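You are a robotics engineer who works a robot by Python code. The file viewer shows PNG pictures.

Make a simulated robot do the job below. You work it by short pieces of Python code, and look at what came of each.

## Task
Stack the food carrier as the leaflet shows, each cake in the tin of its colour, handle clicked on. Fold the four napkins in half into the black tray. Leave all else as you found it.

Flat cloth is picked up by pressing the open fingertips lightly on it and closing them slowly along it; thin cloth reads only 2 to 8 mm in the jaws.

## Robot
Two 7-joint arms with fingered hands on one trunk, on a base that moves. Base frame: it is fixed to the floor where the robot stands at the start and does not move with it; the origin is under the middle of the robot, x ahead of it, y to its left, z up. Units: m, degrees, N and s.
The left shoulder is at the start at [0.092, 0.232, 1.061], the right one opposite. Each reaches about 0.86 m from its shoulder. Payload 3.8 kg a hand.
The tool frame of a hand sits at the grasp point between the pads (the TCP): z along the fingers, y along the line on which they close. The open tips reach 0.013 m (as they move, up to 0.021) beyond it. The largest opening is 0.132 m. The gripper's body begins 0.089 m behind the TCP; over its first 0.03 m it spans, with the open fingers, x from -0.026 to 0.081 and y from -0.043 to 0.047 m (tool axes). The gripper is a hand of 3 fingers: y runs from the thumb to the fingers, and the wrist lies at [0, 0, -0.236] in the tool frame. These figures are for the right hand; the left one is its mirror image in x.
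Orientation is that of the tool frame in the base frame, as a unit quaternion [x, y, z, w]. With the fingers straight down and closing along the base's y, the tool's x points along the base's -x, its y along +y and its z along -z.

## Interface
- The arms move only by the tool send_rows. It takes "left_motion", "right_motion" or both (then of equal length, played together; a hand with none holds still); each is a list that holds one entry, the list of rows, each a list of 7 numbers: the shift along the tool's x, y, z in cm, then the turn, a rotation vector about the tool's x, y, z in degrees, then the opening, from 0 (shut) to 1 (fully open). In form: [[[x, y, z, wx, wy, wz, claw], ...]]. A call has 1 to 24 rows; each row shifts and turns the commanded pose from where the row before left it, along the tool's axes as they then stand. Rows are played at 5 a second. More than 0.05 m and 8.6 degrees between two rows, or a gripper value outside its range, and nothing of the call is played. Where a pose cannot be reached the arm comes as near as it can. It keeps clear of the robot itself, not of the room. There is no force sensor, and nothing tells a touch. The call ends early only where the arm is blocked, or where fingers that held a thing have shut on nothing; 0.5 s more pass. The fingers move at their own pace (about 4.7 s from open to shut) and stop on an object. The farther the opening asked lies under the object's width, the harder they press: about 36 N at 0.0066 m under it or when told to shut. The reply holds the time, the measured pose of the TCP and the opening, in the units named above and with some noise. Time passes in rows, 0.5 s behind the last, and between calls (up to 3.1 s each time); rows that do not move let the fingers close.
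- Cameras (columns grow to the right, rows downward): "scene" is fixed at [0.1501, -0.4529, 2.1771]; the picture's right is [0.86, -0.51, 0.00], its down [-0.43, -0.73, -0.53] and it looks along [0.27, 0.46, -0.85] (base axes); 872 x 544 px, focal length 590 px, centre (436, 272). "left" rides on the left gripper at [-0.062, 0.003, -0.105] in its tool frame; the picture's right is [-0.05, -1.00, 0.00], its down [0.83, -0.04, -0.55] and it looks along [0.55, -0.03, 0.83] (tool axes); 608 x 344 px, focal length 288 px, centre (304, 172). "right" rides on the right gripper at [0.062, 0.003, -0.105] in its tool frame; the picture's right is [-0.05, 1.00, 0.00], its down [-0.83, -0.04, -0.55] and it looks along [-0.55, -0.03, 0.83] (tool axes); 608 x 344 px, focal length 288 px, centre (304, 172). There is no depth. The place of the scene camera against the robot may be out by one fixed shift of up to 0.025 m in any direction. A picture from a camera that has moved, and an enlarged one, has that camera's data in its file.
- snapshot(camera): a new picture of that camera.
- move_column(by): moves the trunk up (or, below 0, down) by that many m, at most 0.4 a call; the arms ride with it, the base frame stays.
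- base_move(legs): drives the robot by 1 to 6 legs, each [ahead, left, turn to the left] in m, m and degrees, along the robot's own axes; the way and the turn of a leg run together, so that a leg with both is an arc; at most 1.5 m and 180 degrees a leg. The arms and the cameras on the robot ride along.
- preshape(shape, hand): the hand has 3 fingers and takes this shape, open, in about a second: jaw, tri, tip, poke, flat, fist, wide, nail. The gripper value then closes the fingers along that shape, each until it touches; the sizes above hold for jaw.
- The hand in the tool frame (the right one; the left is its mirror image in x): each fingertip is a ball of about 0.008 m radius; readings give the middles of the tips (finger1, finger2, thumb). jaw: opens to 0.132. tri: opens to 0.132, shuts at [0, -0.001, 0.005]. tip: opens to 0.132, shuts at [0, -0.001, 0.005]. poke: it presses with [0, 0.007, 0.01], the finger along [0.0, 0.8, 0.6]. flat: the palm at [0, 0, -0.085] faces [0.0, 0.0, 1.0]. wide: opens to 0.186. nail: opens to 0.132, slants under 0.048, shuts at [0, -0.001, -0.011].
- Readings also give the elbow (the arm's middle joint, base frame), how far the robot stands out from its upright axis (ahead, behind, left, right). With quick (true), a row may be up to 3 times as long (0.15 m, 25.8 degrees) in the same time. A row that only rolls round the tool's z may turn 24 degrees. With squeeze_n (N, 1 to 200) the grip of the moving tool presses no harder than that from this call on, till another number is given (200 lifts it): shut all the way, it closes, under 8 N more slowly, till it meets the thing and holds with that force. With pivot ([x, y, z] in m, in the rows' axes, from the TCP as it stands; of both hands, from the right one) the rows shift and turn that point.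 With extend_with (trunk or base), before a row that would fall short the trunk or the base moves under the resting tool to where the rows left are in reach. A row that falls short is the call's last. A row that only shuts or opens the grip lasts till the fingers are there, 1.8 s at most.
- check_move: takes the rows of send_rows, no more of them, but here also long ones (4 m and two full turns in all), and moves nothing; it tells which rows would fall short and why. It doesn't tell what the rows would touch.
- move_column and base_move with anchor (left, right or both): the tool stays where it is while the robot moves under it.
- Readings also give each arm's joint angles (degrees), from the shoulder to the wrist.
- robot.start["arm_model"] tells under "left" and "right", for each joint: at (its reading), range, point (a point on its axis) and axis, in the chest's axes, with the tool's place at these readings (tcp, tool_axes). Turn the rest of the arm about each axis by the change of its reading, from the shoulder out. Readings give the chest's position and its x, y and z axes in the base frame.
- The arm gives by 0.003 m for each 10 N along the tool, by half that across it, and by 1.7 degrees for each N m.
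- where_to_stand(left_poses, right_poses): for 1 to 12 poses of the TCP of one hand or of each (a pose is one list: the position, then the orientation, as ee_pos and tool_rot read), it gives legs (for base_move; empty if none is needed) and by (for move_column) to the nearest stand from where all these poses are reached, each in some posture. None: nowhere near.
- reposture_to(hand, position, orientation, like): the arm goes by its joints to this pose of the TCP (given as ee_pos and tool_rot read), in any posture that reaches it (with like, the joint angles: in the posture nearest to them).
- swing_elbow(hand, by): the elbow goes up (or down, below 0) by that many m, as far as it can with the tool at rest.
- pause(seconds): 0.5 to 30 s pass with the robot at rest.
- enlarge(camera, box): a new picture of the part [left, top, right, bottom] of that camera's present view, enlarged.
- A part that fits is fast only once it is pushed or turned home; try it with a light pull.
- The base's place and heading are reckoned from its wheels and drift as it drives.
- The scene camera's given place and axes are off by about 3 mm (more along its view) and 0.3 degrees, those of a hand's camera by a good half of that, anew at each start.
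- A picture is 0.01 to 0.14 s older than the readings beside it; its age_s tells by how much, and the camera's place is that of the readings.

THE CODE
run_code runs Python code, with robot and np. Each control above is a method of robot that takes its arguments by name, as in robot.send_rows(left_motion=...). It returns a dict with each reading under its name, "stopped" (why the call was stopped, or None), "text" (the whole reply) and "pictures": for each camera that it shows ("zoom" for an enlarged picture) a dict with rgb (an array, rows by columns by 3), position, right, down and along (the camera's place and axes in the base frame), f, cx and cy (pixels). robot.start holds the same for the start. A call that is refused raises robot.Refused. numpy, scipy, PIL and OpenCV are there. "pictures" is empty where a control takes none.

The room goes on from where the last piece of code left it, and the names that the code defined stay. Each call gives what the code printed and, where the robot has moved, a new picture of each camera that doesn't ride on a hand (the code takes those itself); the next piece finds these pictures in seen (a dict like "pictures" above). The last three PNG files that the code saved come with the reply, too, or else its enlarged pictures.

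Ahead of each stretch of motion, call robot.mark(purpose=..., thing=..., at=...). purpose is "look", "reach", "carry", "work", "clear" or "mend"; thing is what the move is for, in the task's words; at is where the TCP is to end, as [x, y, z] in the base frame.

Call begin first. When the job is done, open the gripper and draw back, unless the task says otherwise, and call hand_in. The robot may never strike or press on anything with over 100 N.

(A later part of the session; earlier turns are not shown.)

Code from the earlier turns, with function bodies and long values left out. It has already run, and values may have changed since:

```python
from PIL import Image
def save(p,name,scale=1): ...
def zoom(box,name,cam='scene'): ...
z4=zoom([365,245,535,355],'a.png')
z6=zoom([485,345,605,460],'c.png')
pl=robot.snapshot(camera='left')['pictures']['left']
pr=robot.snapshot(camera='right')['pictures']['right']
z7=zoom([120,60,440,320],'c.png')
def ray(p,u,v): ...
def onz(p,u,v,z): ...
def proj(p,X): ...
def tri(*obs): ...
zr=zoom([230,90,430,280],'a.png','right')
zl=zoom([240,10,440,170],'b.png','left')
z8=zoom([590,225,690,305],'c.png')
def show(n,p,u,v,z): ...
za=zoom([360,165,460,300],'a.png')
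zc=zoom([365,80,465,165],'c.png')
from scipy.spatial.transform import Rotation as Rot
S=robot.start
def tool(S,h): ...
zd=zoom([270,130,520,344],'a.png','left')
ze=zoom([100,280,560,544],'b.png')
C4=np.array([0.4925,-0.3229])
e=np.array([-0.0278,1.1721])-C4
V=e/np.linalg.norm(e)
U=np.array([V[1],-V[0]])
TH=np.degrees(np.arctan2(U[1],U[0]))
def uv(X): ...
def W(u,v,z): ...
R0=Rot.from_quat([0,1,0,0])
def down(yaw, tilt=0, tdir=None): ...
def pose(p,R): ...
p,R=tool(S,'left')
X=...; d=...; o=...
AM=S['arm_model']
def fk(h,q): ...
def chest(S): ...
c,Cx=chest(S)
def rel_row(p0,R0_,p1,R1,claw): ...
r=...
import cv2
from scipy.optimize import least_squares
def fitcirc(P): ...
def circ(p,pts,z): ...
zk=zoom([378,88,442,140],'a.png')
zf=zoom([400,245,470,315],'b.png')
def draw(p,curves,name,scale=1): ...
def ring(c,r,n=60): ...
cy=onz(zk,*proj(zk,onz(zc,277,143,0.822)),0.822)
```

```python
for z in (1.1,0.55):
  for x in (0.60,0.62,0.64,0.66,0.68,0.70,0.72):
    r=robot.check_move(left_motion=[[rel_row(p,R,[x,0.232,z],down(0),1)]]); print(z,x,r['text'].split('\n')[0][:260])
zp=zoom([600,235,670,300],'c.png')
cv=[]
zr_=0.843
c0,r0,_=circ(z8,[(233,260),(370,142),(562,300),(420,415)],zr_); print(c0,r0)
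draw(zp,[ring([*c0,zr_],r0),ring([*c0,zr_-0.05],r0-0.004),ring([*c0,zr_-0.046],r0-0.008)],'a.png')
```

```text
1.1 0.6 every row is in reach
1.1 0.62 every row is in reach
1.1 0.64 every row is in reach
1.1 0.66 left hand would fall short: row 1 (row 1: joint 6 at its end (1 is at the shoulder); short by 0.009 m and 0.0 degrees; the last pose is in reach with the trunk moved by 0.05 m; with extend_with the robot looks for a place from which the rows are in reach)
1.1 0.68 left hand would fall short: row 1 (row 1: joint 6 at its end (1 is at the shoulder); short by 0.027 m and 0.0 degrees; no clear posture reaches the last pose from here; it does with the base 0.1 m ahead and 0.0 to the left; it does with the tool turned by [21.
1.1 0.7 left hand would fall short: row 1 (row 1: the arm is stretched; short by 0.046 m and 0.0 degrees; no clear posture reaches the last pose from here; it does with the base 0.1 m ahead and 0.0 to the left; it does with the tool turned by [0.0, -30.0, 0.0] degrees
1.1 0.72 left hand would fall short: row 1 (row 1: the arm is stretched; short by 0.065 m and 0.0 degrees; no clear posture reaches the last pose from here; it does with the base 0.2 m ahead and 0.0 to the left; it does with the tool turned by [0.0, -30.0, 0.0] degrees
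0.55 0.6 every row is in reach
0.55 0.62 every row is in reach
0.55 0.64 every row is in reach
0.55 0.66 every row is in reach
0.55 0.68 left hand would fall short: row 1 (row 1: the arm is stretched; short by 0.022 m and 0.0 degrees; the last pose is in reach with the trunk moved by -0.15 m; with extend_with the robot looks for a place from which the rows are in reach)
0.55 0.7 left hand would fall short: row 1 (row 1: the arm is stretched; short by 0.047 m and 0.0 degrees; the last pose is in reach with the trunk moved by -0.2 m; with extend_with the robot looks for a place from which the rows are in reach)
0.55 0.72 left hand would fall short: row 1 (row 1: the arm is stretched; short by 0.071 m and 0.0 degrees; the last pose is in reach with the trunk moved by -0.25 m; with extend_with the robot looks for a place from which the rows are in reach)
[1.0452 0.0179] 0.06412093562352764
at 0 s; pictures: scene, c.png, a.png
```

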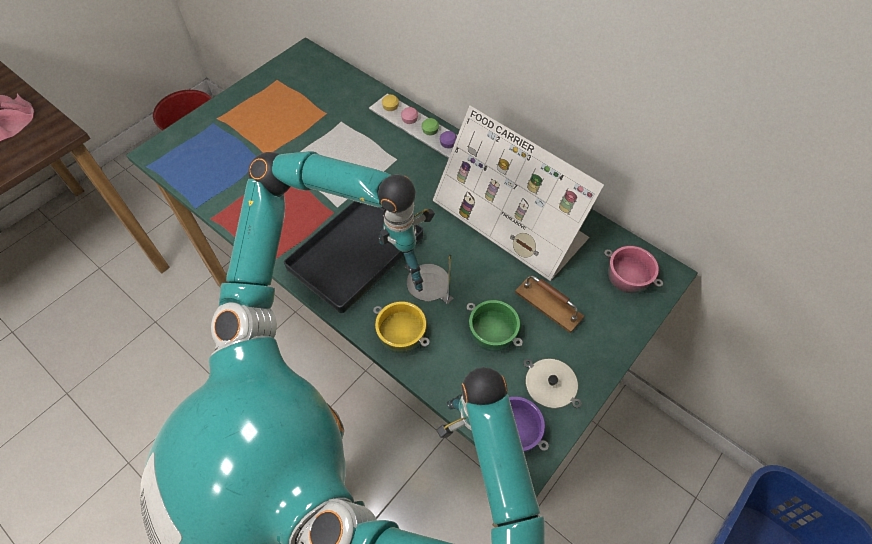

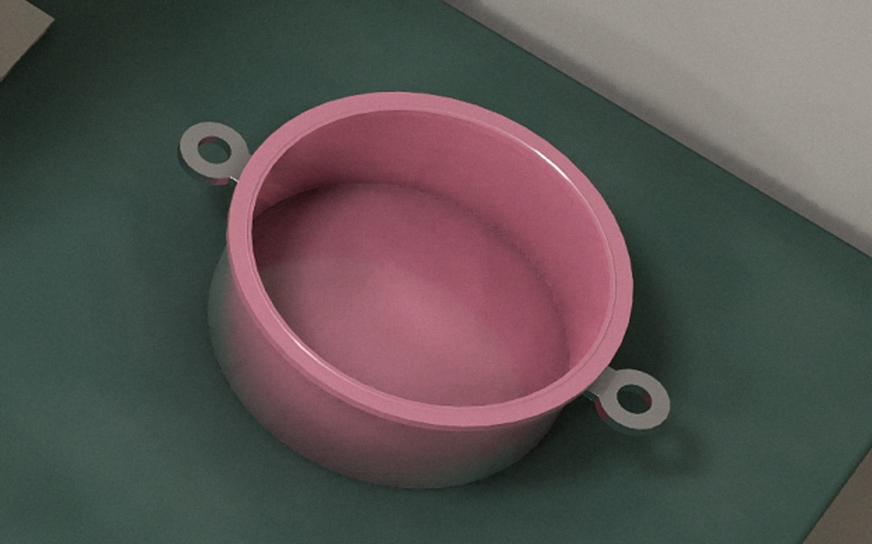

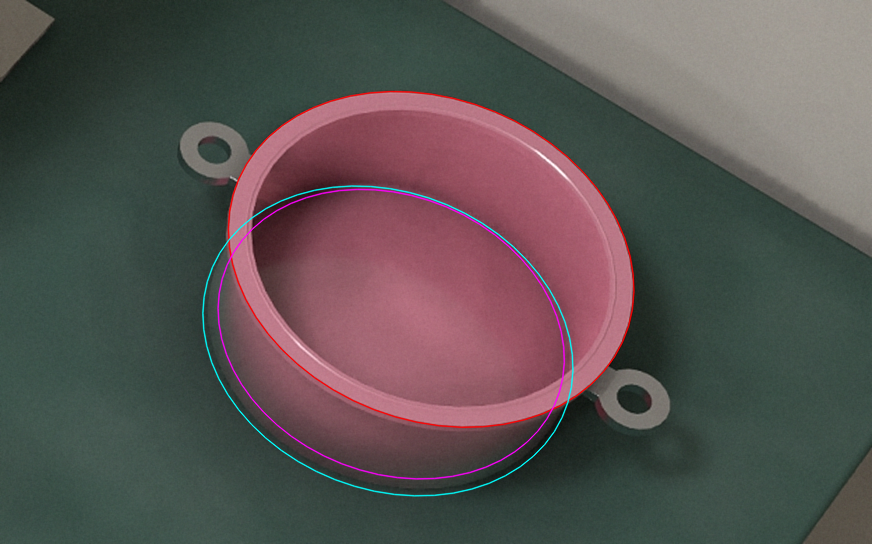

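```python
T=0.795
zl0=robot.enlarge(camera='scene',box=[425,95,615,285])['pictures']['zoom']
bl=onz(zl0,187,303,T); br=onz(zl0,524,531,T); bb=onz(zl0,634,408,T)
print(uv(bl),uv(br),uv(bb))
for q,b in (((292,30),bl),((676,258),br)):
    for z in (1.0,1.02,1.04,1.06): print(z,uv(onz(zl0,*q,z)))
from scipy.spatial.transform import Slerp
st=dict(S)
def upd(r):
    for k,v in r.items():
        if k not in('pictures','text'): st[k]=v
    if r.get('stopped'): print('STOPPED:',r['stopped'])
    return r
def cur(h): return tool(st,h)
WMAX={'left':0.132,'right':0.132}
claw={'left':1.0,'right':1.0}
def plan(h,wps,start=None,smooth=0.4):
    """wps: list of (p,R,width or None,speed). returns list of (p,R,claw) at 5 Hz"""
    p0,R0_=start if start else cur(h); c0=claw[h]
    ts=[0];P=[np.array(p0)];Rs=[R0_];Cs=[c0]
    for p,R,w,v in wps:
        p=np.array(p,float); R=Rs[-1] if R is None else R
        dt=max(np.linalg.norm(p-P[-1])/v,np.degrees((Rs[-1].inv()*R).magnitude())/40,0.02)
        ts.append(ts[-1]+dt);P.append(p);Rs.append(R);Cs.append(Cs[-1] if w is None else min(1,w/WMAX[h]))
    n=max(1,int(np.ceil((ts[-1]+smooth)/0.2-1e-6))); k=(n*0.2-smooth)/ts[-1]; ts=np.array(ts)*k
    P=np.array(P); sl=Slerp(ts,Rot.concatenate(Rs)); out=[]
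    for i in range(1,n+1):
        tt=np.clip(np.linspace(i*0.2-smooth,i*0.2,9),0,ts[-1])
        pp=np.array([np.interp(tt,ts,P[:,j]).mean() for j in range(3)])
        j=min(len(ts)-1,int(np.searchsorted(ts,tt.mean()+1e-9)))
        out.append((pp,sl(tt).mean(),Cs[max(j,1)]))
    out[-1]=(P[-1],Rs[-1],Cs[-1])
    return out
def torows(h,path,start=None):
    p0,R0_=start if start else cur(h); rows=[]
    for p,R,c in path:
        rows.append(rel_row(p0,R0_,p,R,c)); p0,R0_=p,R
    return rows
def rep(h):
    p,R=cur(h); print(h,p,'uv',uv(p),'w',st[h+'_width'],'q',st[h+'_joint angles'],'elb',st[h+'_elbow'])
def play(paths,check=True,dry=False,**kw):
    n=max(len(p) for p in paths.values())
    rows={}
    for h,pa in paths.items():
        pa=list(pa)+[pa[-1]]*(n-len(pa)); rows[h]=torows(h,pa)
    if (check or dry) and n<=24:
        r=robot.check_move(**{h+'_motion':[rows[h]] for h in rows})
        t=r['text'].split('\n')
        if dry: print(n,'rows',[x for x in t if 'fingertips' not in x]); return
        if 'every row is in reach' not in r['text']: print(r['text']); raise RuntimeError('not in reach')
    elif dry: print('too long',n); return
    m=int(np.ceil(n/24)); k=int(np.ceil(n/m))
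    for i in range(0,n,k):
        r=upd(robot.send_rows(**{h+'_motion':[rows[h][i:i+k]] for h in rows},**kw))
        if r['stopped']: print(r['text']); break
    for h in paths:
        claw[h]=paths[h][-1][2]; rep(h)
        p,R=cur(h); print('  err mm',(p-paths[h][-1][0])*1000,'deg',round(np.degrees((R.inv()*paths[h][-1][1]).magnitude()),2),'rows',n)
    return r
def go(h,wps,smooth=0.4,**kw): return play({h:plan(h,wps,smooth=smooth)},**kw)
def mark(purpose,thing,at): robot.mark(purpose=purpose,thing=thing,at=[float(x) for x in at])
def snap(cam,name=None,scale=1.5):
    p=robot.snapshot(camera=cam)['pictures'][cam]
    if name: save(p,name,scale if cam!='scene' else 1)
    return p
def test_at(stand,h,poses):
    # stand: x,y,heading -> express poses as if robot stood there
    x0,y0,h0=st['robot x, y, heading']; Rz=Rot.from_euler('z',h0-stand[2],degrees=True)
    p0,R0_=cur(h); rows=[]
    for p,R in poses:
        q=Rz.apply(np.array(p)-[stand[0],stand[1],0])+[x0,y0,0]; Q=Rz*R
        rows.append(rel_row(p0,R0_,q,Q,1)); p0,R0_=q,Q
    return robot.check_move(**{h+'_motion':[rows]})['text'].split('\n')[0][:400]
A=[*W(-0.15,0.74,0)[:2],TH-28]; print(A)
F=np.array([0.551,0.275,0.])
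def at(p,z): return np.array([p[0],p[1],z])
cakes={n:onz(z7,*q,0.828) for n,q in dict(y=(667,84),p=(707,111),g=(751,135),u=(789,162)).items()}
for n,c in cakes.items():
    print(n,uv(c),test_at(A,'left',[(at(c,0.95),down(TH,20,TH)),(at(c,0.82),down(TH,20,TH))]))
print('frame L',test_at(A,'left',[(at(F,1.06),down(TH,20,TH)),(at(F,0.82),down(TH,20,TH))]))
for n,c in dict(y=(0.417,0.177),g=(0.624,0.063),u=(0.526,-0.177)).items():
    print(n,test_at(A,'right',[(at(c,0.95),down(-19)),(at(c,0.835),down(-19)),(at(c,1.06),down(-19)),(at(F,1.06),down(-19)),(at(F,0.84),down(-19))]))
print('lid',test_at(A,'right',[(at((0.672,-0.128),0.81),down(-19))]))
print('handle',test_at(A,'right',[(at((0.80,0.053),0.86),down(TH-90)),(at(F,1.1),down(TH-90))]))
```

```text
[0.4822 0.7224] [0.4791 0.2952] [0.6702 0.2933]
1.0 [0.6898 0.7604]
1.02 [0.6719 0.7473]
1.04 [0.6539 0.7343]
1.06 [0.636  0.7212]
1.0 [0.6832 0.3097]
1.02 [0.6654 0.3043]
1.04 [0.6476 0.2988]
1.06 [0.6297 0.2934]
[np.float64(0.10760393667733689), np.float64(0.32668064968001964), np.float64(-8.810736006875846)]
y [0.6941 1.0886] every row is in reach
p [0.6898 1.    ] every row is in reach
g [0.6944 0.9139] every row is in reach
u [0.6882 0.8332] every row is in reach
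frame L every row is in reach
y every row is in reach
g every row is in reach
u every row is in reach
lid every row is in reach
handle right hand would fall short: row 1 (row 1: the arm is stretched; short by 0.016 m and 3.0 degrees; another posture of the arm reaches the last pose; with extend_with the robot looks for a place from which the rows are in reach)
at 0 s; pictures: scene, 055_zoom.png
```

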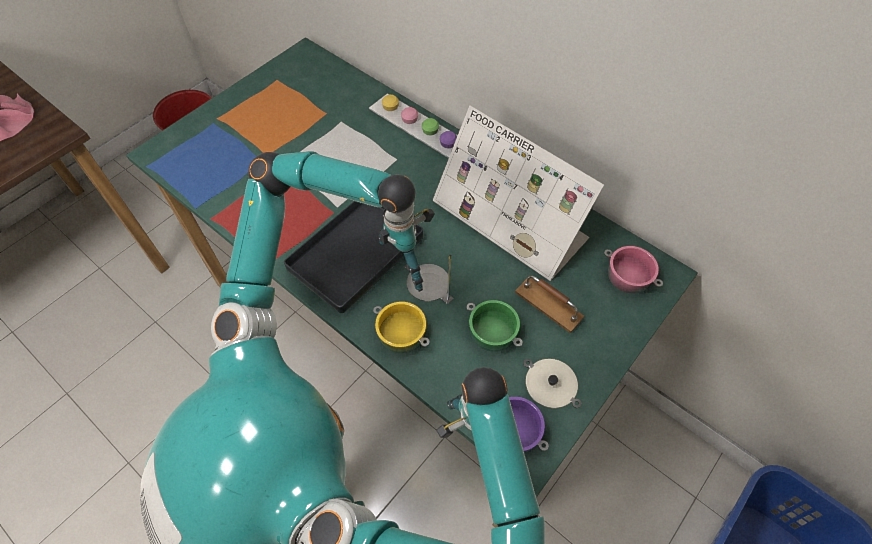

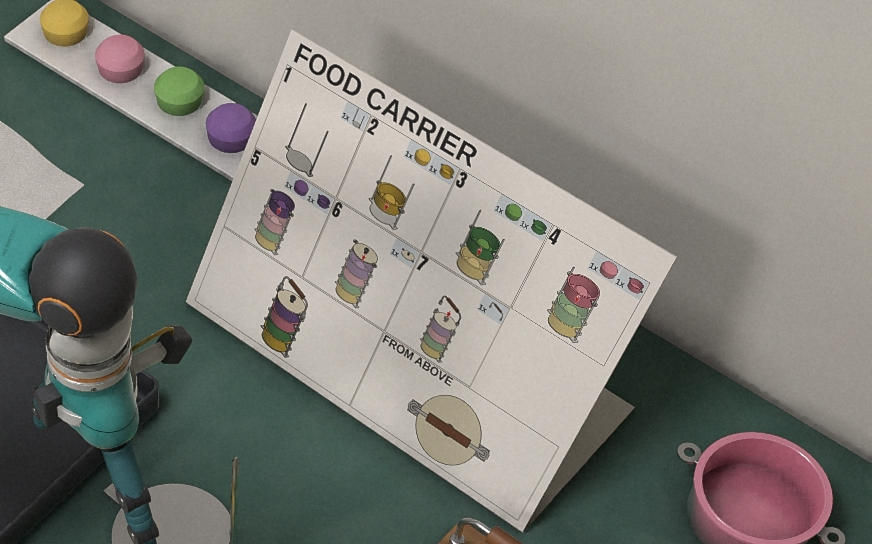

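```python
def arc(x1,y1,h1):
    x0,y0,h0=st['robot x, y, heading']; th=np.radians(h1-h0)
    d=Rot.from_euler('z',-h0-(h1-h0)/2,degrees=True).apply([x1-x0,y1-y0,0])
    k=1 if abs(th)<1e-6 else (th/2)/np.sin(th/2)
    return [float(d[0]*k),float(d[1]*k),float(h1-h0)]
mark('reach','yellow cake',[0.567,0.68,1.06])
go('left',[([0.40,0.42,1.06],down(28),0.075,0.2)])
pl1=snap('left','a.png')
mark('reach','yellow tin',[0.471,0.084,1.01])
print(arc(*A))
r=upd(robot.base_move(legs=[arc(*A)])); print(r['text'])
pl2=snap('left','b.png'); pr2=snap('right','c.png')
```

```text
left [0.4007 0.4198 1.0606] uv [0.1574 0.7316] w 0.0741 q [149.2, 107.7, -87.0, 103.3, -66.4, 115.7, -30.8] elb [0.161, 0.5328, 1.1572]
  err mm [ 0.7 -0.2  0.6] deg 0.23 rows 8
[0.08259670818856514, 0.331423516108876, -8.810736006875846]
clock: 6.6
left_ee_pos: [0.5667, 0.6718, 1.0604]
left_tool_rot: [-0.168, 0.986, -0.001, 0.002]
left_width: 0.0741
left_shape: jaw
left_fingertips: [[-0.0112, 0.0445, 0.0048], [0.0119, 0.0436, 0.0051], [0.0, -0.0457, 0.0039]]
left_joint angles: [149.1, 107.8, -87.0, 103.5, -66.4, 115.6, -30.8]
left_elbow: [0.3472, 0.8198, 1.156]
right_ee_pos: [0.4717, 0.0745, 1.0105]
right_tool_rot: [0.075, 0.997, 0.004, 0.002]
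right_width: 0.1318
right_shape: jaw
right_fingertips: [[0.0125, 0.0731, 0.0048], [-0.0116, 0.0746, 0.0047], [-0.0004, -0.0746, 0.0039]]
right_joint angles: [140.6, 81.4, -77.0, 120.5, 121.5, -97.5, -17.5]
right_elbow: [0.3192, -0.1789, 1.19]
trunk travel left (down, up): [-0.344, 0.137]
robot x, y, heading: [0.1056, 0.3189, -8.5]
stands out: [0.48, 0.28, 0.6, 0.52]
chest position: [0.1549, 0.3099, 1.0436]
chest axes: [[0.8602, -0.1312, -0.4928], [0.1507, 0.9886, 0.0], [0.4871, -0.0743, 0.8702]]
at 7 s; pictures: scene, a.png, b.png, c.png
```

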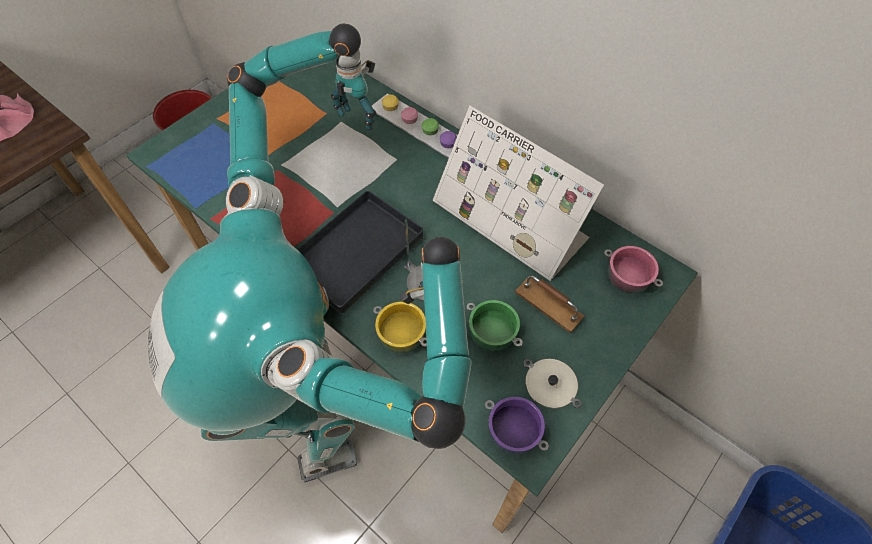

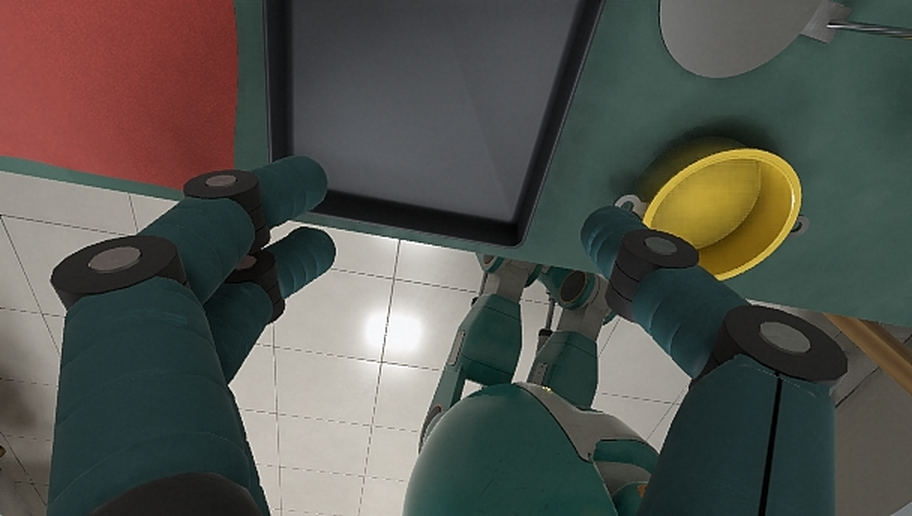

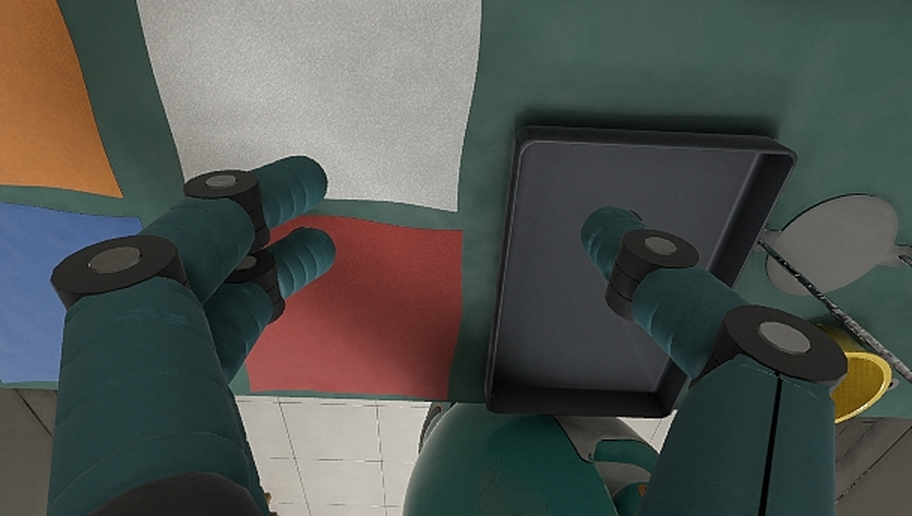

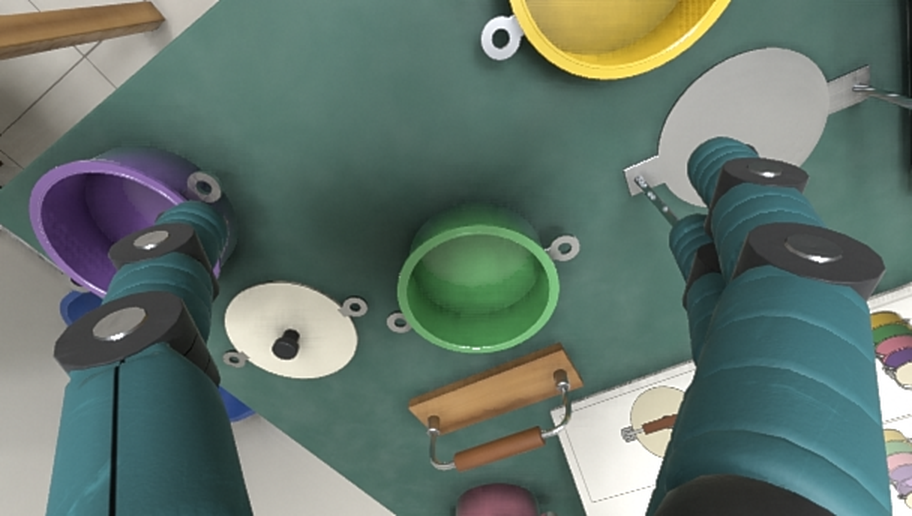

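```python
def to_tool(pic,p,R):
    q=dict(pic); q['position']=R.inv().apply(pic['position']-p)
    for k in('right','down','along'): q[k]=R.inv().apply(pic[k])
    return q
def onx(p,u,v,x):
    o,d=ray(p,u,v); return o+d*(x-o[0])/d[0]
tl=to_tool(pl,*tool(S,'left')); print(tl['position'])
for n,q,x in (('f k2 open',(150,183),-.0225),('f k1 open',(108,262),-.0235),('t k2 open',(745,248),-.0115),('t k1 open',(767,330),-.0125),('f k2',(220,181),-.0225),('f k1',(115,260),-.0235),('t k2',(660,245),-.0115),('t k1',(785,337),-.0125),('f k1 edgeL',(51,278),-.0235),('f k2 edgeL',(183,186),-.0225),('f k2 edgeR',(258,180),-.0225)):
    print(n,onx(tl,q[0]/1.5,q[1]/1.5,x))
s2=seen['scene']
zg=zoom([320,40,400,140],'a.png')
zh=zoom([370,205,470,310],'b.png')
zi=zoom([245,120,405,250],'c.png','right')
```

```text
[-0.0609  0.0029 -0.1051]
f k2 open [-0.0225  0.062  -0.0253]
f k1 open [-0.0235  0.0511 -0.0538]
t k2 open [-0.0115 -0.0653 -0.022 ]
t k1 open [-0.0125 -0.0525 -0.0506]
f k2 [-0.0225  0.0494 -0.0228]
f k1 [-0.0235  0.0505 -0.0533]
t k2 [-0.0115 -0.0456 -0.0223]
t k1 [-0.0125 -0.0546 -0.0522]
f k1 edgeL [-0.0235  0.0559 -0.058 ]
f k2 edgeL [-0.0225  0.0552 -0.0259]
f k2 edgeR [-0.0225  0.0422 -0.0215]
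at 7 s; pictures: a.png, b.png, c.png
```

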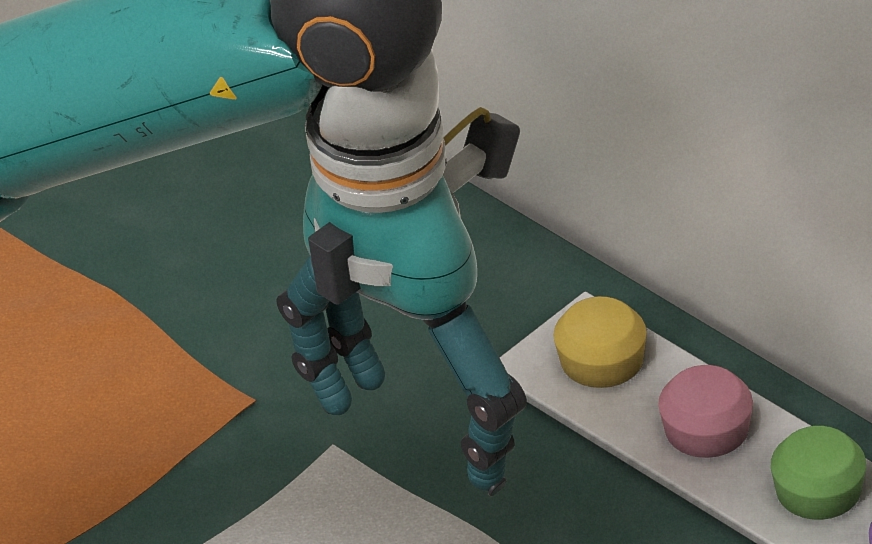

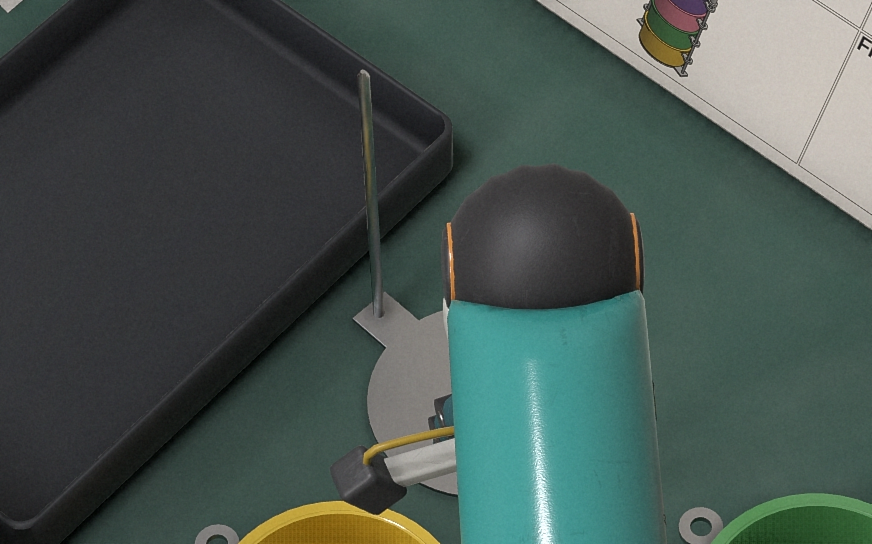

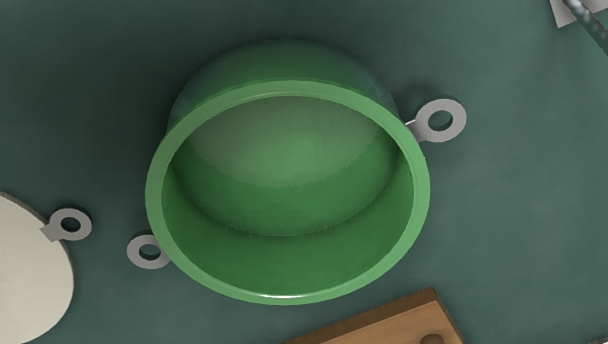

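```python
def adj(p,dx,dr):
    q=dict(p); R=Rot.from_rotvec(dr); q['position']=np.array(p['position'])+dx
    for k in('right','down','along'): q[k]=R.apply(p[k])
    return q
k=1/1.5
OBS=[('S',z4,'yL',78,321),('S',z4,'yR',312,479),('S',z4,'gL',540,305),('S',z4,'gR',772,480),('S',z6,'uR',430,475),('S',z6,'lidL',354,84),('S',z6,'lidR',586,275),('S',z6,'knob',475,162),('S',zf,'rR',540,424),('S',zh,'rL',378,315),('S',zp,'pL',214,150),('S',zp,'pR',634,399),('S',s2,'uL',490,404),
('L0',zl,'yL',175,228),('L0',zl,'yR',456,127),('L1',pl1,'rR',832*k,24*k),
('R0',zr,'uL',393,109),('R0',zr,'uR',173,188),('R0',zr,'lidL',430,246),('R0',zr,'lidR',257,287),('R0',zr,'knob',343,286),('R0',zr,'gR',506,274),
('RA',zi,'gL',441,120),('RA',zi,'gR',150,251),('RA',zi,'lidL',71,224),('RA',pr2,'lidR',234*k,358*k),('RA',pr2,'knob',285*k,347*k),('RA',pr2,'yR',501*k,38*k),('RA',pr2,'uL',204*k,185*k),('RA',pr2,'rR',640*k,181*k),('RA',pr2,'rL',857*k,88*k),('LA',pl2,'rL',761*k,243*k)]
names=sorted({o[2] for o in OBS}); cams=['S','L0','L1','R0','RA','LA']
def unpack(x):
    cp={c:x[6*i:6*i+6] for i,c in enumerate(cams)}; o=6*len(cams)
    return cp,{n:x[o+3*i:o+3*i+3] for i,n in enumerate(names)}
def res(x):
    cp,P=unpack(x); r=[]
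    for c,pic,n,u,v in OBS:
        q=adj(pic,cp[c][:3],cp[c][3:]); s=max(0.0004*1,0)
        o,d=ray(q,u,v); e=np.cross(P[n]-o,d); r+=list(e/0.0007)
    r+=list(cp['S'][:3]/0.012)+list(cp['S'][3:]/0.004)
    for c in('L0','R0'): r+=list(cp[c][:3]/0.003)+list(cp[c][3:]/0.005)
    r+=list((cp['L1']-cp['L0'])[:3]/0.002)+list((cp['L1']-cp['L0'])[3:]/0.004)
    r+=list((cp['RA']-cp['R0'])[:3]/[0.008,0.008,0.0005])+list((cp['RA']-cp['R0'])[3:]/[0.001,0.001,0.01])
    r+=list((cp['LA']-cp['L1'])[:3]/[0.008,0.008,0.0005])+list((cp['LA']-cp['L1'])[3:]/[0.001,0.001,0.01])
    ze_=[P[n][2] for n in names if n[0] in 'ygup' and len(n)==2]
    r+=list((np.array(ze_)-np.mean(ze_))/0.0003)
    sp=[np.linalg.norm(P[a+'L']-P[a+'R']) for a in('y','g','u','p','lid','r')]
    r+=list((np.array(sp)-np.mean(sp))/0.0003)
    r+=[(P['rR'][2]-P['rL'][2])/0.0003,(P['lidR'][2]-P['lidL'][2])/0.0003]
    return np.array(r)
x0=[0]*36
for n in names:
    o=[o for o in OBS if o[2]==n][0]; x0+=list(onz(o[1],o[3],o[4],0.82))
sol=least_squares(res,np.array(x0,float),x_scale=0.001); cp,P=unpack(sol.x); print('chi2',2*sol.cost,len(sol.fun))
for c in cams: print(c,cp[c][:3]*1000,np.degrees(cp[c][3:]))
for n in names: print(n,P[n])
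def pairinfo(a,b):
    d=a-b; return (a+b)/2,round(np.linalg.norm(d),4),round(np.degrees(np.arctan2(d[1],d[0]))-90,2)
for a in('y','g','u','p','lid','r'): print(a,pairinfo(P[a+'L'],P[a+'R']))
def SC(p): return adj(p,cp['S'][:3],cp['S'][3:])
for pic,b,t in((zf,'rR',(554,74)),(zh,'rL',(364,70))):
    o,d=ray(SC(pic),*t); s=np.dot(P[b][:2]-o[:2],d[:2])/np.dot(d[:2],d[:2]); print(b,o+s*d,o+s*d-P[b])
print(circ(adj(zi,cp['RA'][:3],cp['RA'][3:]),[(146,200),(290,80),(430,190),(286,305)],0.843))
```

```text
chi2 28.017597060258804 148
S [ -5.8381  -0.0405 -11.316 ] [ 0.0223 -0.2168  0.0676]
L0 [-0.0907  0.5135  0.2684] [ 0.0283 -0.0328 -0.0365]
L1 [0.6361 0.9452 0.1469] [ 0.0803 -0.1077 -0.0051]
R0 [ 0.4556 -0.511   0.4388] [-0.472   0.2293 -0.0663]
RA [-3.573   0.2352  0.4792] [-0.4904  0.2328  0.2377]
LA [-1.3158  7.5001  0.1233] [ 0.0843 -0.1076 -0.1227]
gL [0.5961 0.1322 0.839 ]
gR [ 0.6434 -0.0107  0.839 ]
knob [ 0.6663 -0.1305  0.8236]
lidL [ 0.6456 -0.0579  0.8039]
lidR [ 0.6868 -0.2026  0.8039]
pL [1.0078 0.0849 0.839 ]
pR [ 1.0614 -0.0558  0.839 ]
rL [0.5287 0.3424 0.8039]
rR [0.5685 0.1972 0.804 ]
uL [ 0.4954 -0.1093  0.839 ]
uR [ 0.5477 -0.2506  0.839 ]
yL [0.3852 0.2439 0.8391]
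yR [0.4449 0.1055 0.839 ]
y (array([0.415 , 0.1747, 0.839 ]), np.float64(0.1507), np.float64(23.34))
g (array([0.6198, 0.0608, 0.839 ]), np.float64(0.1505), np.float64(18.33))
u (array([ 0.5216, -0.1799,  0.839 ]), np.float64(0.1506), np.float64(20.31))
p (array([1.0346, 0.0146, 0.839 ]), np.float64(0.1506), np.float64(20.85))
lid (array([ 0.6662, -0.1302,  0.8039]), np.float64(0.1505), np.float64(15.88))
r (array([0.5486, 0.2698, 0.8039]), np.float64(0.1505), np.float64(15.33))
rR [0.5683 0.1974 1.0157] [-0.0002  0.0002  0.2118]
rL [0.5297 0.3419 1.0167] [ 0.001  -0.0005  0.2127]
(array([0.6251, 0.0601]), np.float64(0.06448790255177271), np.float64(0.00018495601357898517))
at 7 s; pictures: none, as the robot has not moved
```

```python
def CA(p,c): return adj(p,cp[c][:3],cp[c][3:])
for z in (0.846,0.849,0.852):
    print(z,circ(SC(z4),[(67,392),(193,280),(318,388),(192,504)],z)[:2],circ(SC(z8),[(233,260),(370,142),(562,300),(420,415)],z)[:2],circ(CA(zr,'R0'),[(177,152),(278,66),(380,150),(272,236)],z)[:2])
mark('reach','yellow tin',[0.417,0.175,0.84])
r=upd(robot.preshape(shape='wide',hand='right')); WMAX['right']=0.186; claw['right']=1.0
print(st['right_fingertips'],st['right_width'])
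pr3=snap('right','a.png')
```

```text
0.846 (array([0.4158, 0.1767]), np.float64(0.06357367179554099)) (array([1.0366, 0.0157]), np.float64(0.06367815886794709)) (array([ 0.5241, -0.1799]), np.float64(0.0639343430396062))
0.849 (array([0.4152, 0.1753]), np.float64(0.06342916252582716)) (array([1.0346, 0.0146]), np.float64(0.06353341208873937)) (array([ 0.522 , -0.1799]), np.float64(0.0632222175724798))
0.852 (array([0.4146, 0.1739]), np.float64(0.0632846532561114)) (array([1.0326, 0.0135]), np.float64(0.0633886653095345)) (array([ 0.5199, -0.1799]), np.float64(0.06251009210535369))
[[0.012, 0.1019, -0.0117], [-0.0118, 0.1026, -0.0116], [-0.0003, -0.1015, -0.0148]] 0.1859
at 8 s; pictures: scene, a.png
```

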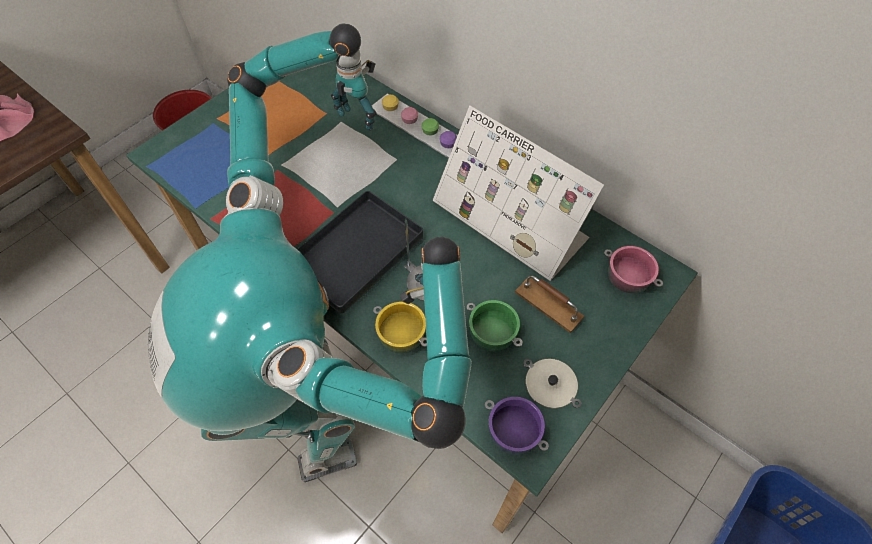

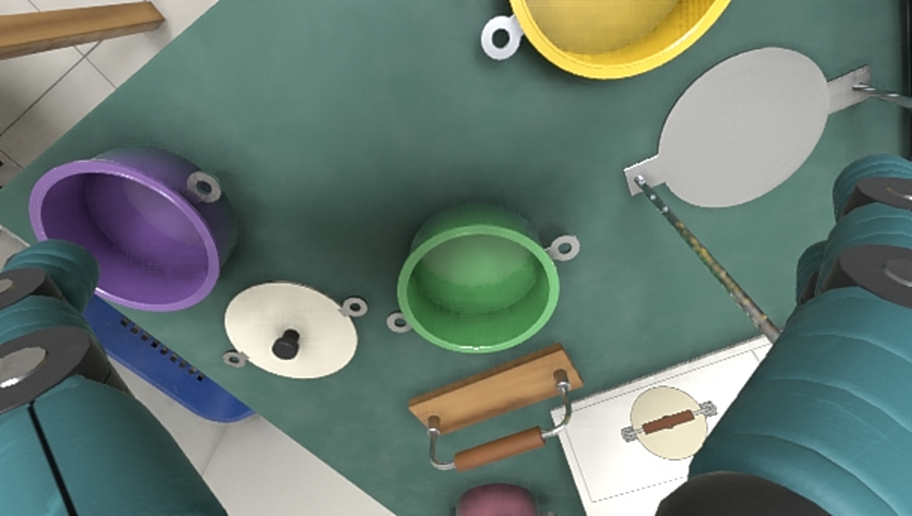

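```python
T=0.80
offR=np.array([0.0036,-0.0002,0])
Y=np.array([0.415,0.1747,0.849])+offR
mark('reach','yellow tin',at(Y,0.844))
go('right',[(at(Y,0.97),down(-14.7),0.148,0.18),(at(Y,0.89),None,0.148,0.15)])
print(st['right_fingertips'])
pr4=snap('right','a.png')
def CR(p):
    # right camera with its mounting turn corrected (rides with the tool)
    Rc=Rot.from_matrix(np.c_[p['right'],p['down'],p['along']])
    return adj(p,np.zeros(3),Rc.apply(mountR))
mountR=Rot.from_matrix(np.c_[pr['right'],pr['down'],pr['along']]).inv().apply(cp['R0'][3:])
print(np.degrees(mountR))
ey=Rot.from_euler('z',23.3,degrees=True).apply([0,0.0753,0])
draw(CR(pr4),[ring(Y,0.0635),ring(at(Y+ey,0.839),0.012),ring(at(Y-ey,0.839),0.012)],'a.png',2)
```

```text
right [0.4183 0.1747 0.8899] uv [0.0935 0.4943] w 0.1453 q [136.0, 64.5, -84.7, 137.2, 109.3, -78.5, 15.6] elb [0.3969, -0.1199, 1.1763]
  err mm [-0.3  0.2 -0.1] deg 0.28 rows 9
[[0.0114, 0.082, 0.0013], [-0.0118, 0.0821, 0.0012], [-0.0003, -0.0836, -0.0011]]
[ 0.2036 -0.4396 -0.2123]
at 10 s; pictures: scene, a.png
```

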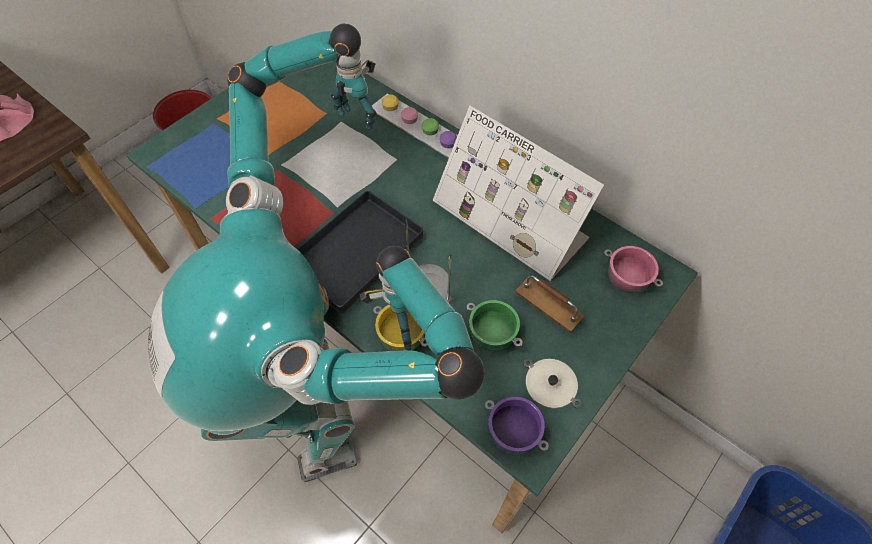

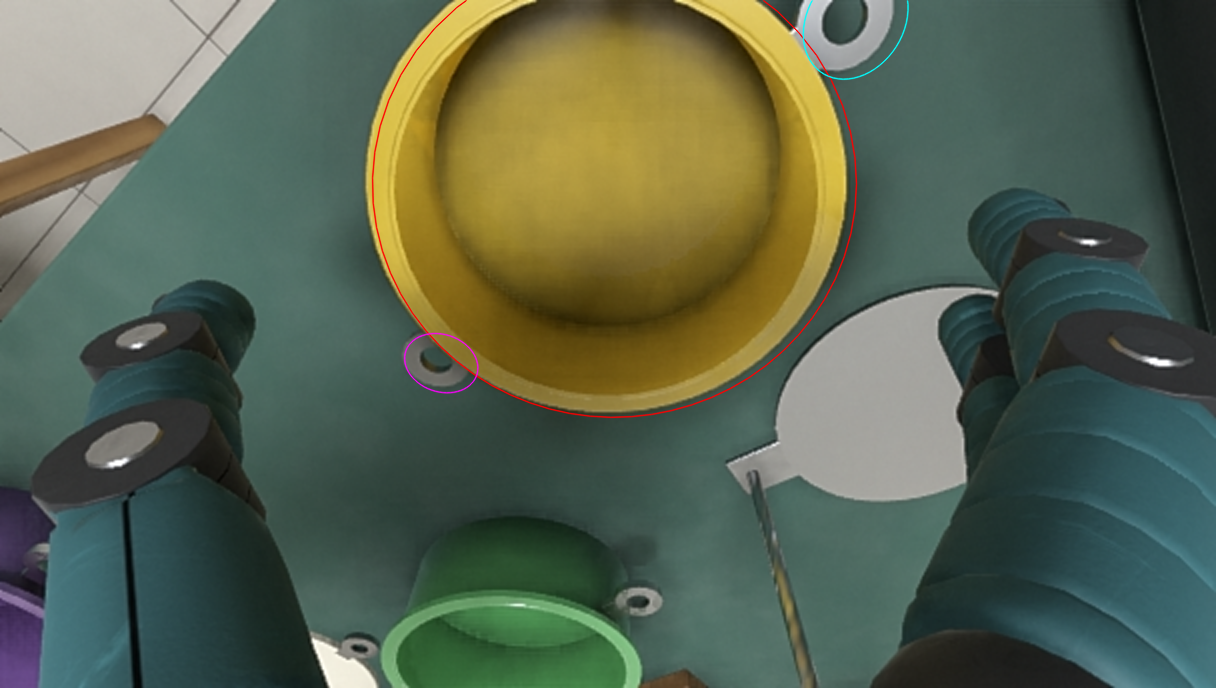

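```python
from scipy.ndimage import map_coordinates, gaussian_filter
def samp(pic,X,sig=0.6):
    q=proj(pic,X); im=gaussian_filter(pic['rgb'].astype(float),(sig,sig,0))
    ok=(q[...,0]>2)&(q[...,0]<im.shape[1]-2)&(q[...,1]>2)&(q[...,1]<im.shape[0]-2)
    return np.stack([map_coordinates(im[...,c],[q[...,1]-0.5,q[...,0]-0.5],order=1,mode='nearest') for c in range(3)],-1),ok
def fit_edge(pic,c,r,span=0.004,sign=-1,fixr=None,it=2,n=120):
    c=np.array(c,float)
    for _ in range(it):
        a=np.linspace(0,2*np.pi,n,endpoint=False); rr=np.linspace(r-span,r+span,41)
        D=np.c_[np.cos(a),np.sin(a),0*a]; X=c+D[:,None,:]*rr[None,:,None]
        v,ok=samp(pic,X); g=np.gradient(v,axis=1)
        s=np.linalg.norm(g,axis=2)*((g.sum(2)*sign>0) if sign else 1)
        j=s.argmax(1); good=ok.all(1)&(j>0)&(j<40)&(s.max(1)>0.3*np.median(s.max(1)))
        Q=(c+D*rr[j][:,None])[good]
        f=lambda x:(np.linalg.norm(Q[:,:2]-x[:2],axis=1)-(fixr or x[2]))/0.0003
        so=least_squares(f,[c[0],c[1],r],loss='cauchy',x_scale=0.001); c[:2]=so.x[:2]; r=fixr or so.x[2]; span=max(span*0.5,0.0012)
    return c,round(float(r),5),int((np.abs(so.fun)<2).sum())
c,r_,n_=fit_edge(CR(pr4),Y,0.0635,0.005); print(c,r_,n_,c-Y)
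print(onz(CR(pr4),846/2,16/2,0.839),onz(CR(pr4),437/2,360/2,0.839),onz(CR(pr4),752/2,475/2,0.804),onz(CR(pr4),639/2,601/2,0.839))
Y2=c
mark('reach','yellow tin',at(Y2,0.843))
go('right',[(at(Y2,0.843),down(-14.7),0.143,0.08)])
print(st['right_fingertips'])
pr5=snap('right','a.png')
zj=zoom([350,280,450,370],'b.png')
```

```text
[0.4169 0.173  0.849 ] 0.06276 96 [-0.0017 -0.0015  0.    ]
[0.3867 0.2419 0.839 ] [0.4467 0.1048 0.839 ] [0.5685 0.1949 0.804 ] [0.5952 0.1313 0.839 ]
right [0.4171 0.1727 0.8433] uv [0.0917 0.4928] w 0.1396 q [130.6, 62.3, -88.4, 139.4, 99.8, -75.7, 19.2] elb [0.4111, -0.1169, 1.1499]
  err mm [ 0.1603 -0.2581  0.3   ] deg 0.34 rows 5
[[0.0121, 0.0789, 0.0018], [-0.0118, 0.0792, 0.0023], [0.0002, -0.0811, 0.0005]]
at 11 s; pictures: scene, a.png, b.png
```

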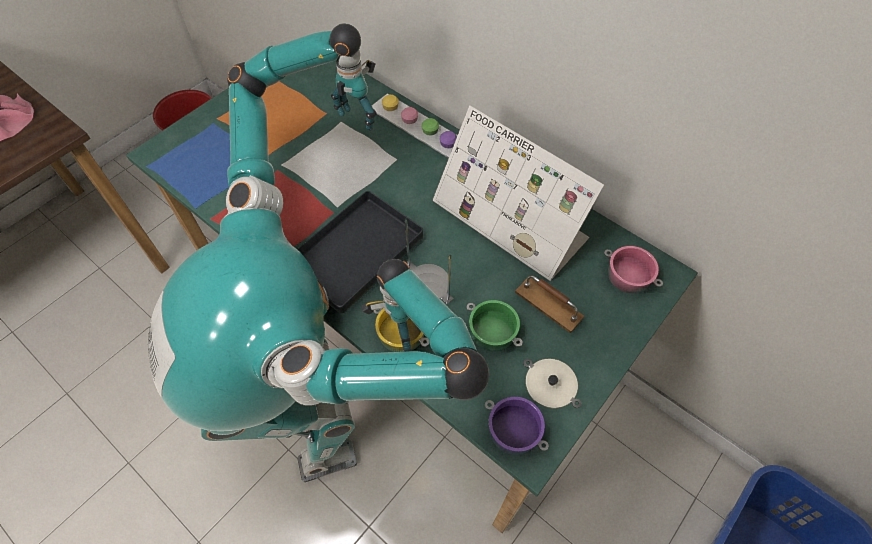

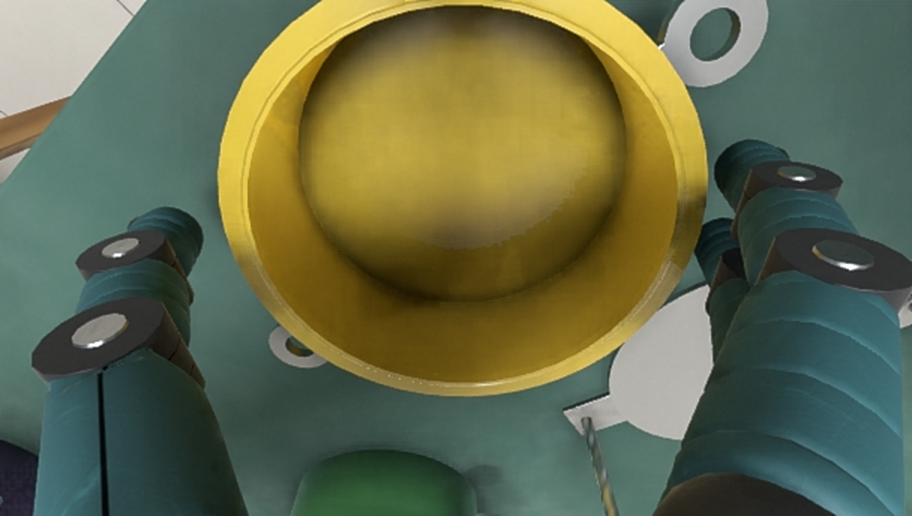

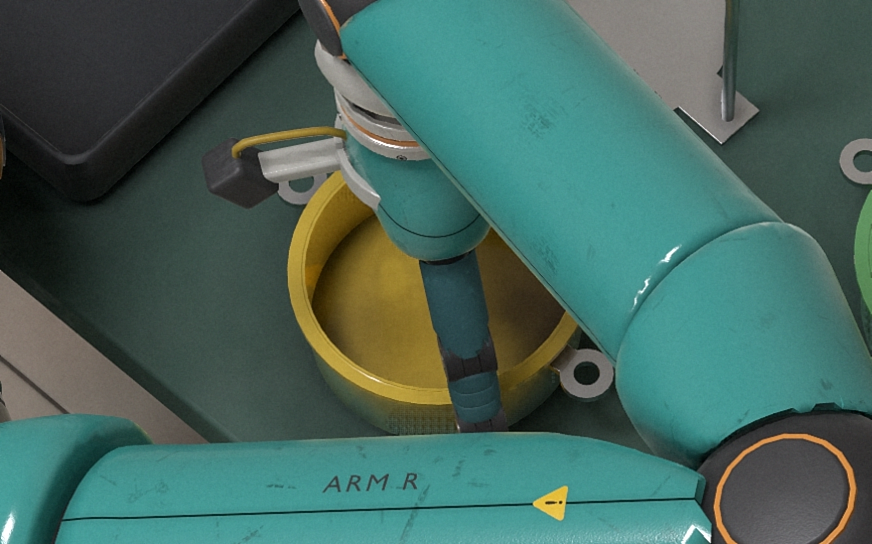

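```python
for z in (0.846,0.849): print(fit_edge(CR(pr5),at(Y2,z),0.0635,0.004))
def grip(h,w,n=1,**kw):
    c=min(1,w/WMAX[h]); r=upd(robot.send_rows(**{h+'_motion':[[[0,0,0,0,0,0,c]]*n]},**kw)); claw[h]=c
    print(h,'w',st[h+'_width'],st[h+'_fingertips'],st[h+'_ee_pos'],'t',st['clock']); return r
mark('reach','yellow tin',cur('right')[0])
grip('right',0.0,squeeze_n=15)
pr6=snap('right','a.png')
```

```text
(array([0.4189, 0.1723, 0.846 ]), 0.06453, 85)
(array([0.4171, 0.1729, 0.849 ]), 0.06263, 85)
right w 0.1175 [[0.0113, 0.065, 0.0044], [-0.0117, 0.0653, 0.0052], [0.0003, -0.0684, 0.0044]] [0.4173, 0.1728, 0.8434] t 12.8
at 13 s; pictures: scene, a.png
```

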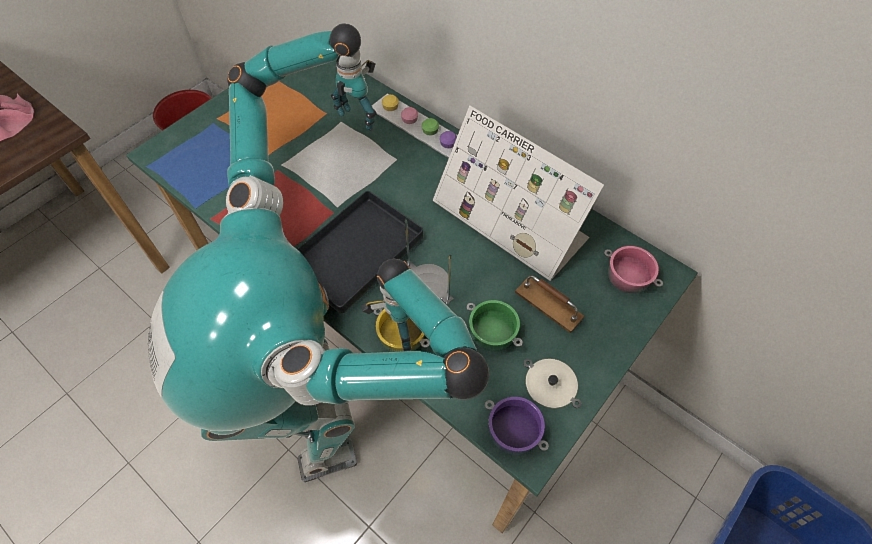

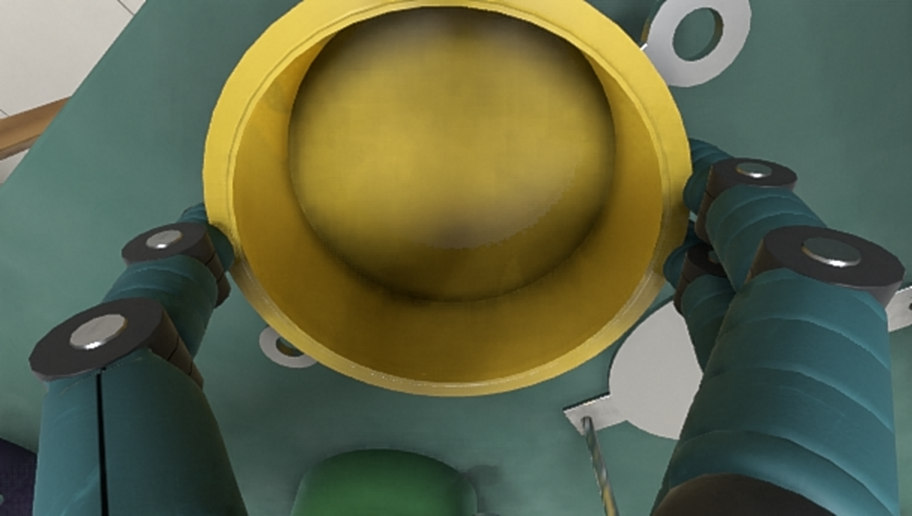

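```python
mark('carry','yellow tin',[0.549,0.268,0.85])
p,R=cur('right')
go('right',[(at(p,0.87),None,None,0.08),(at(p,1.03),down(-22.7),None,0.18)])
pr7=snap('right','a.png',2); st7=dict(st)
zm=zoom([380,200,480,310],'b.png')
```

```text
right [0.4174 0.1729 1.0302] uv [0.092  0.4929] w 0.116 q [150.2, 68.0, -75.9, 124.7, 129.9, -92.4, 15.5] elb [0.357, -0.12, 1.233]
  err mm [0.1 0.1 0.2] deg 0.36 rows 9
at 15 s; pictures: scene, a.png, b.png
```

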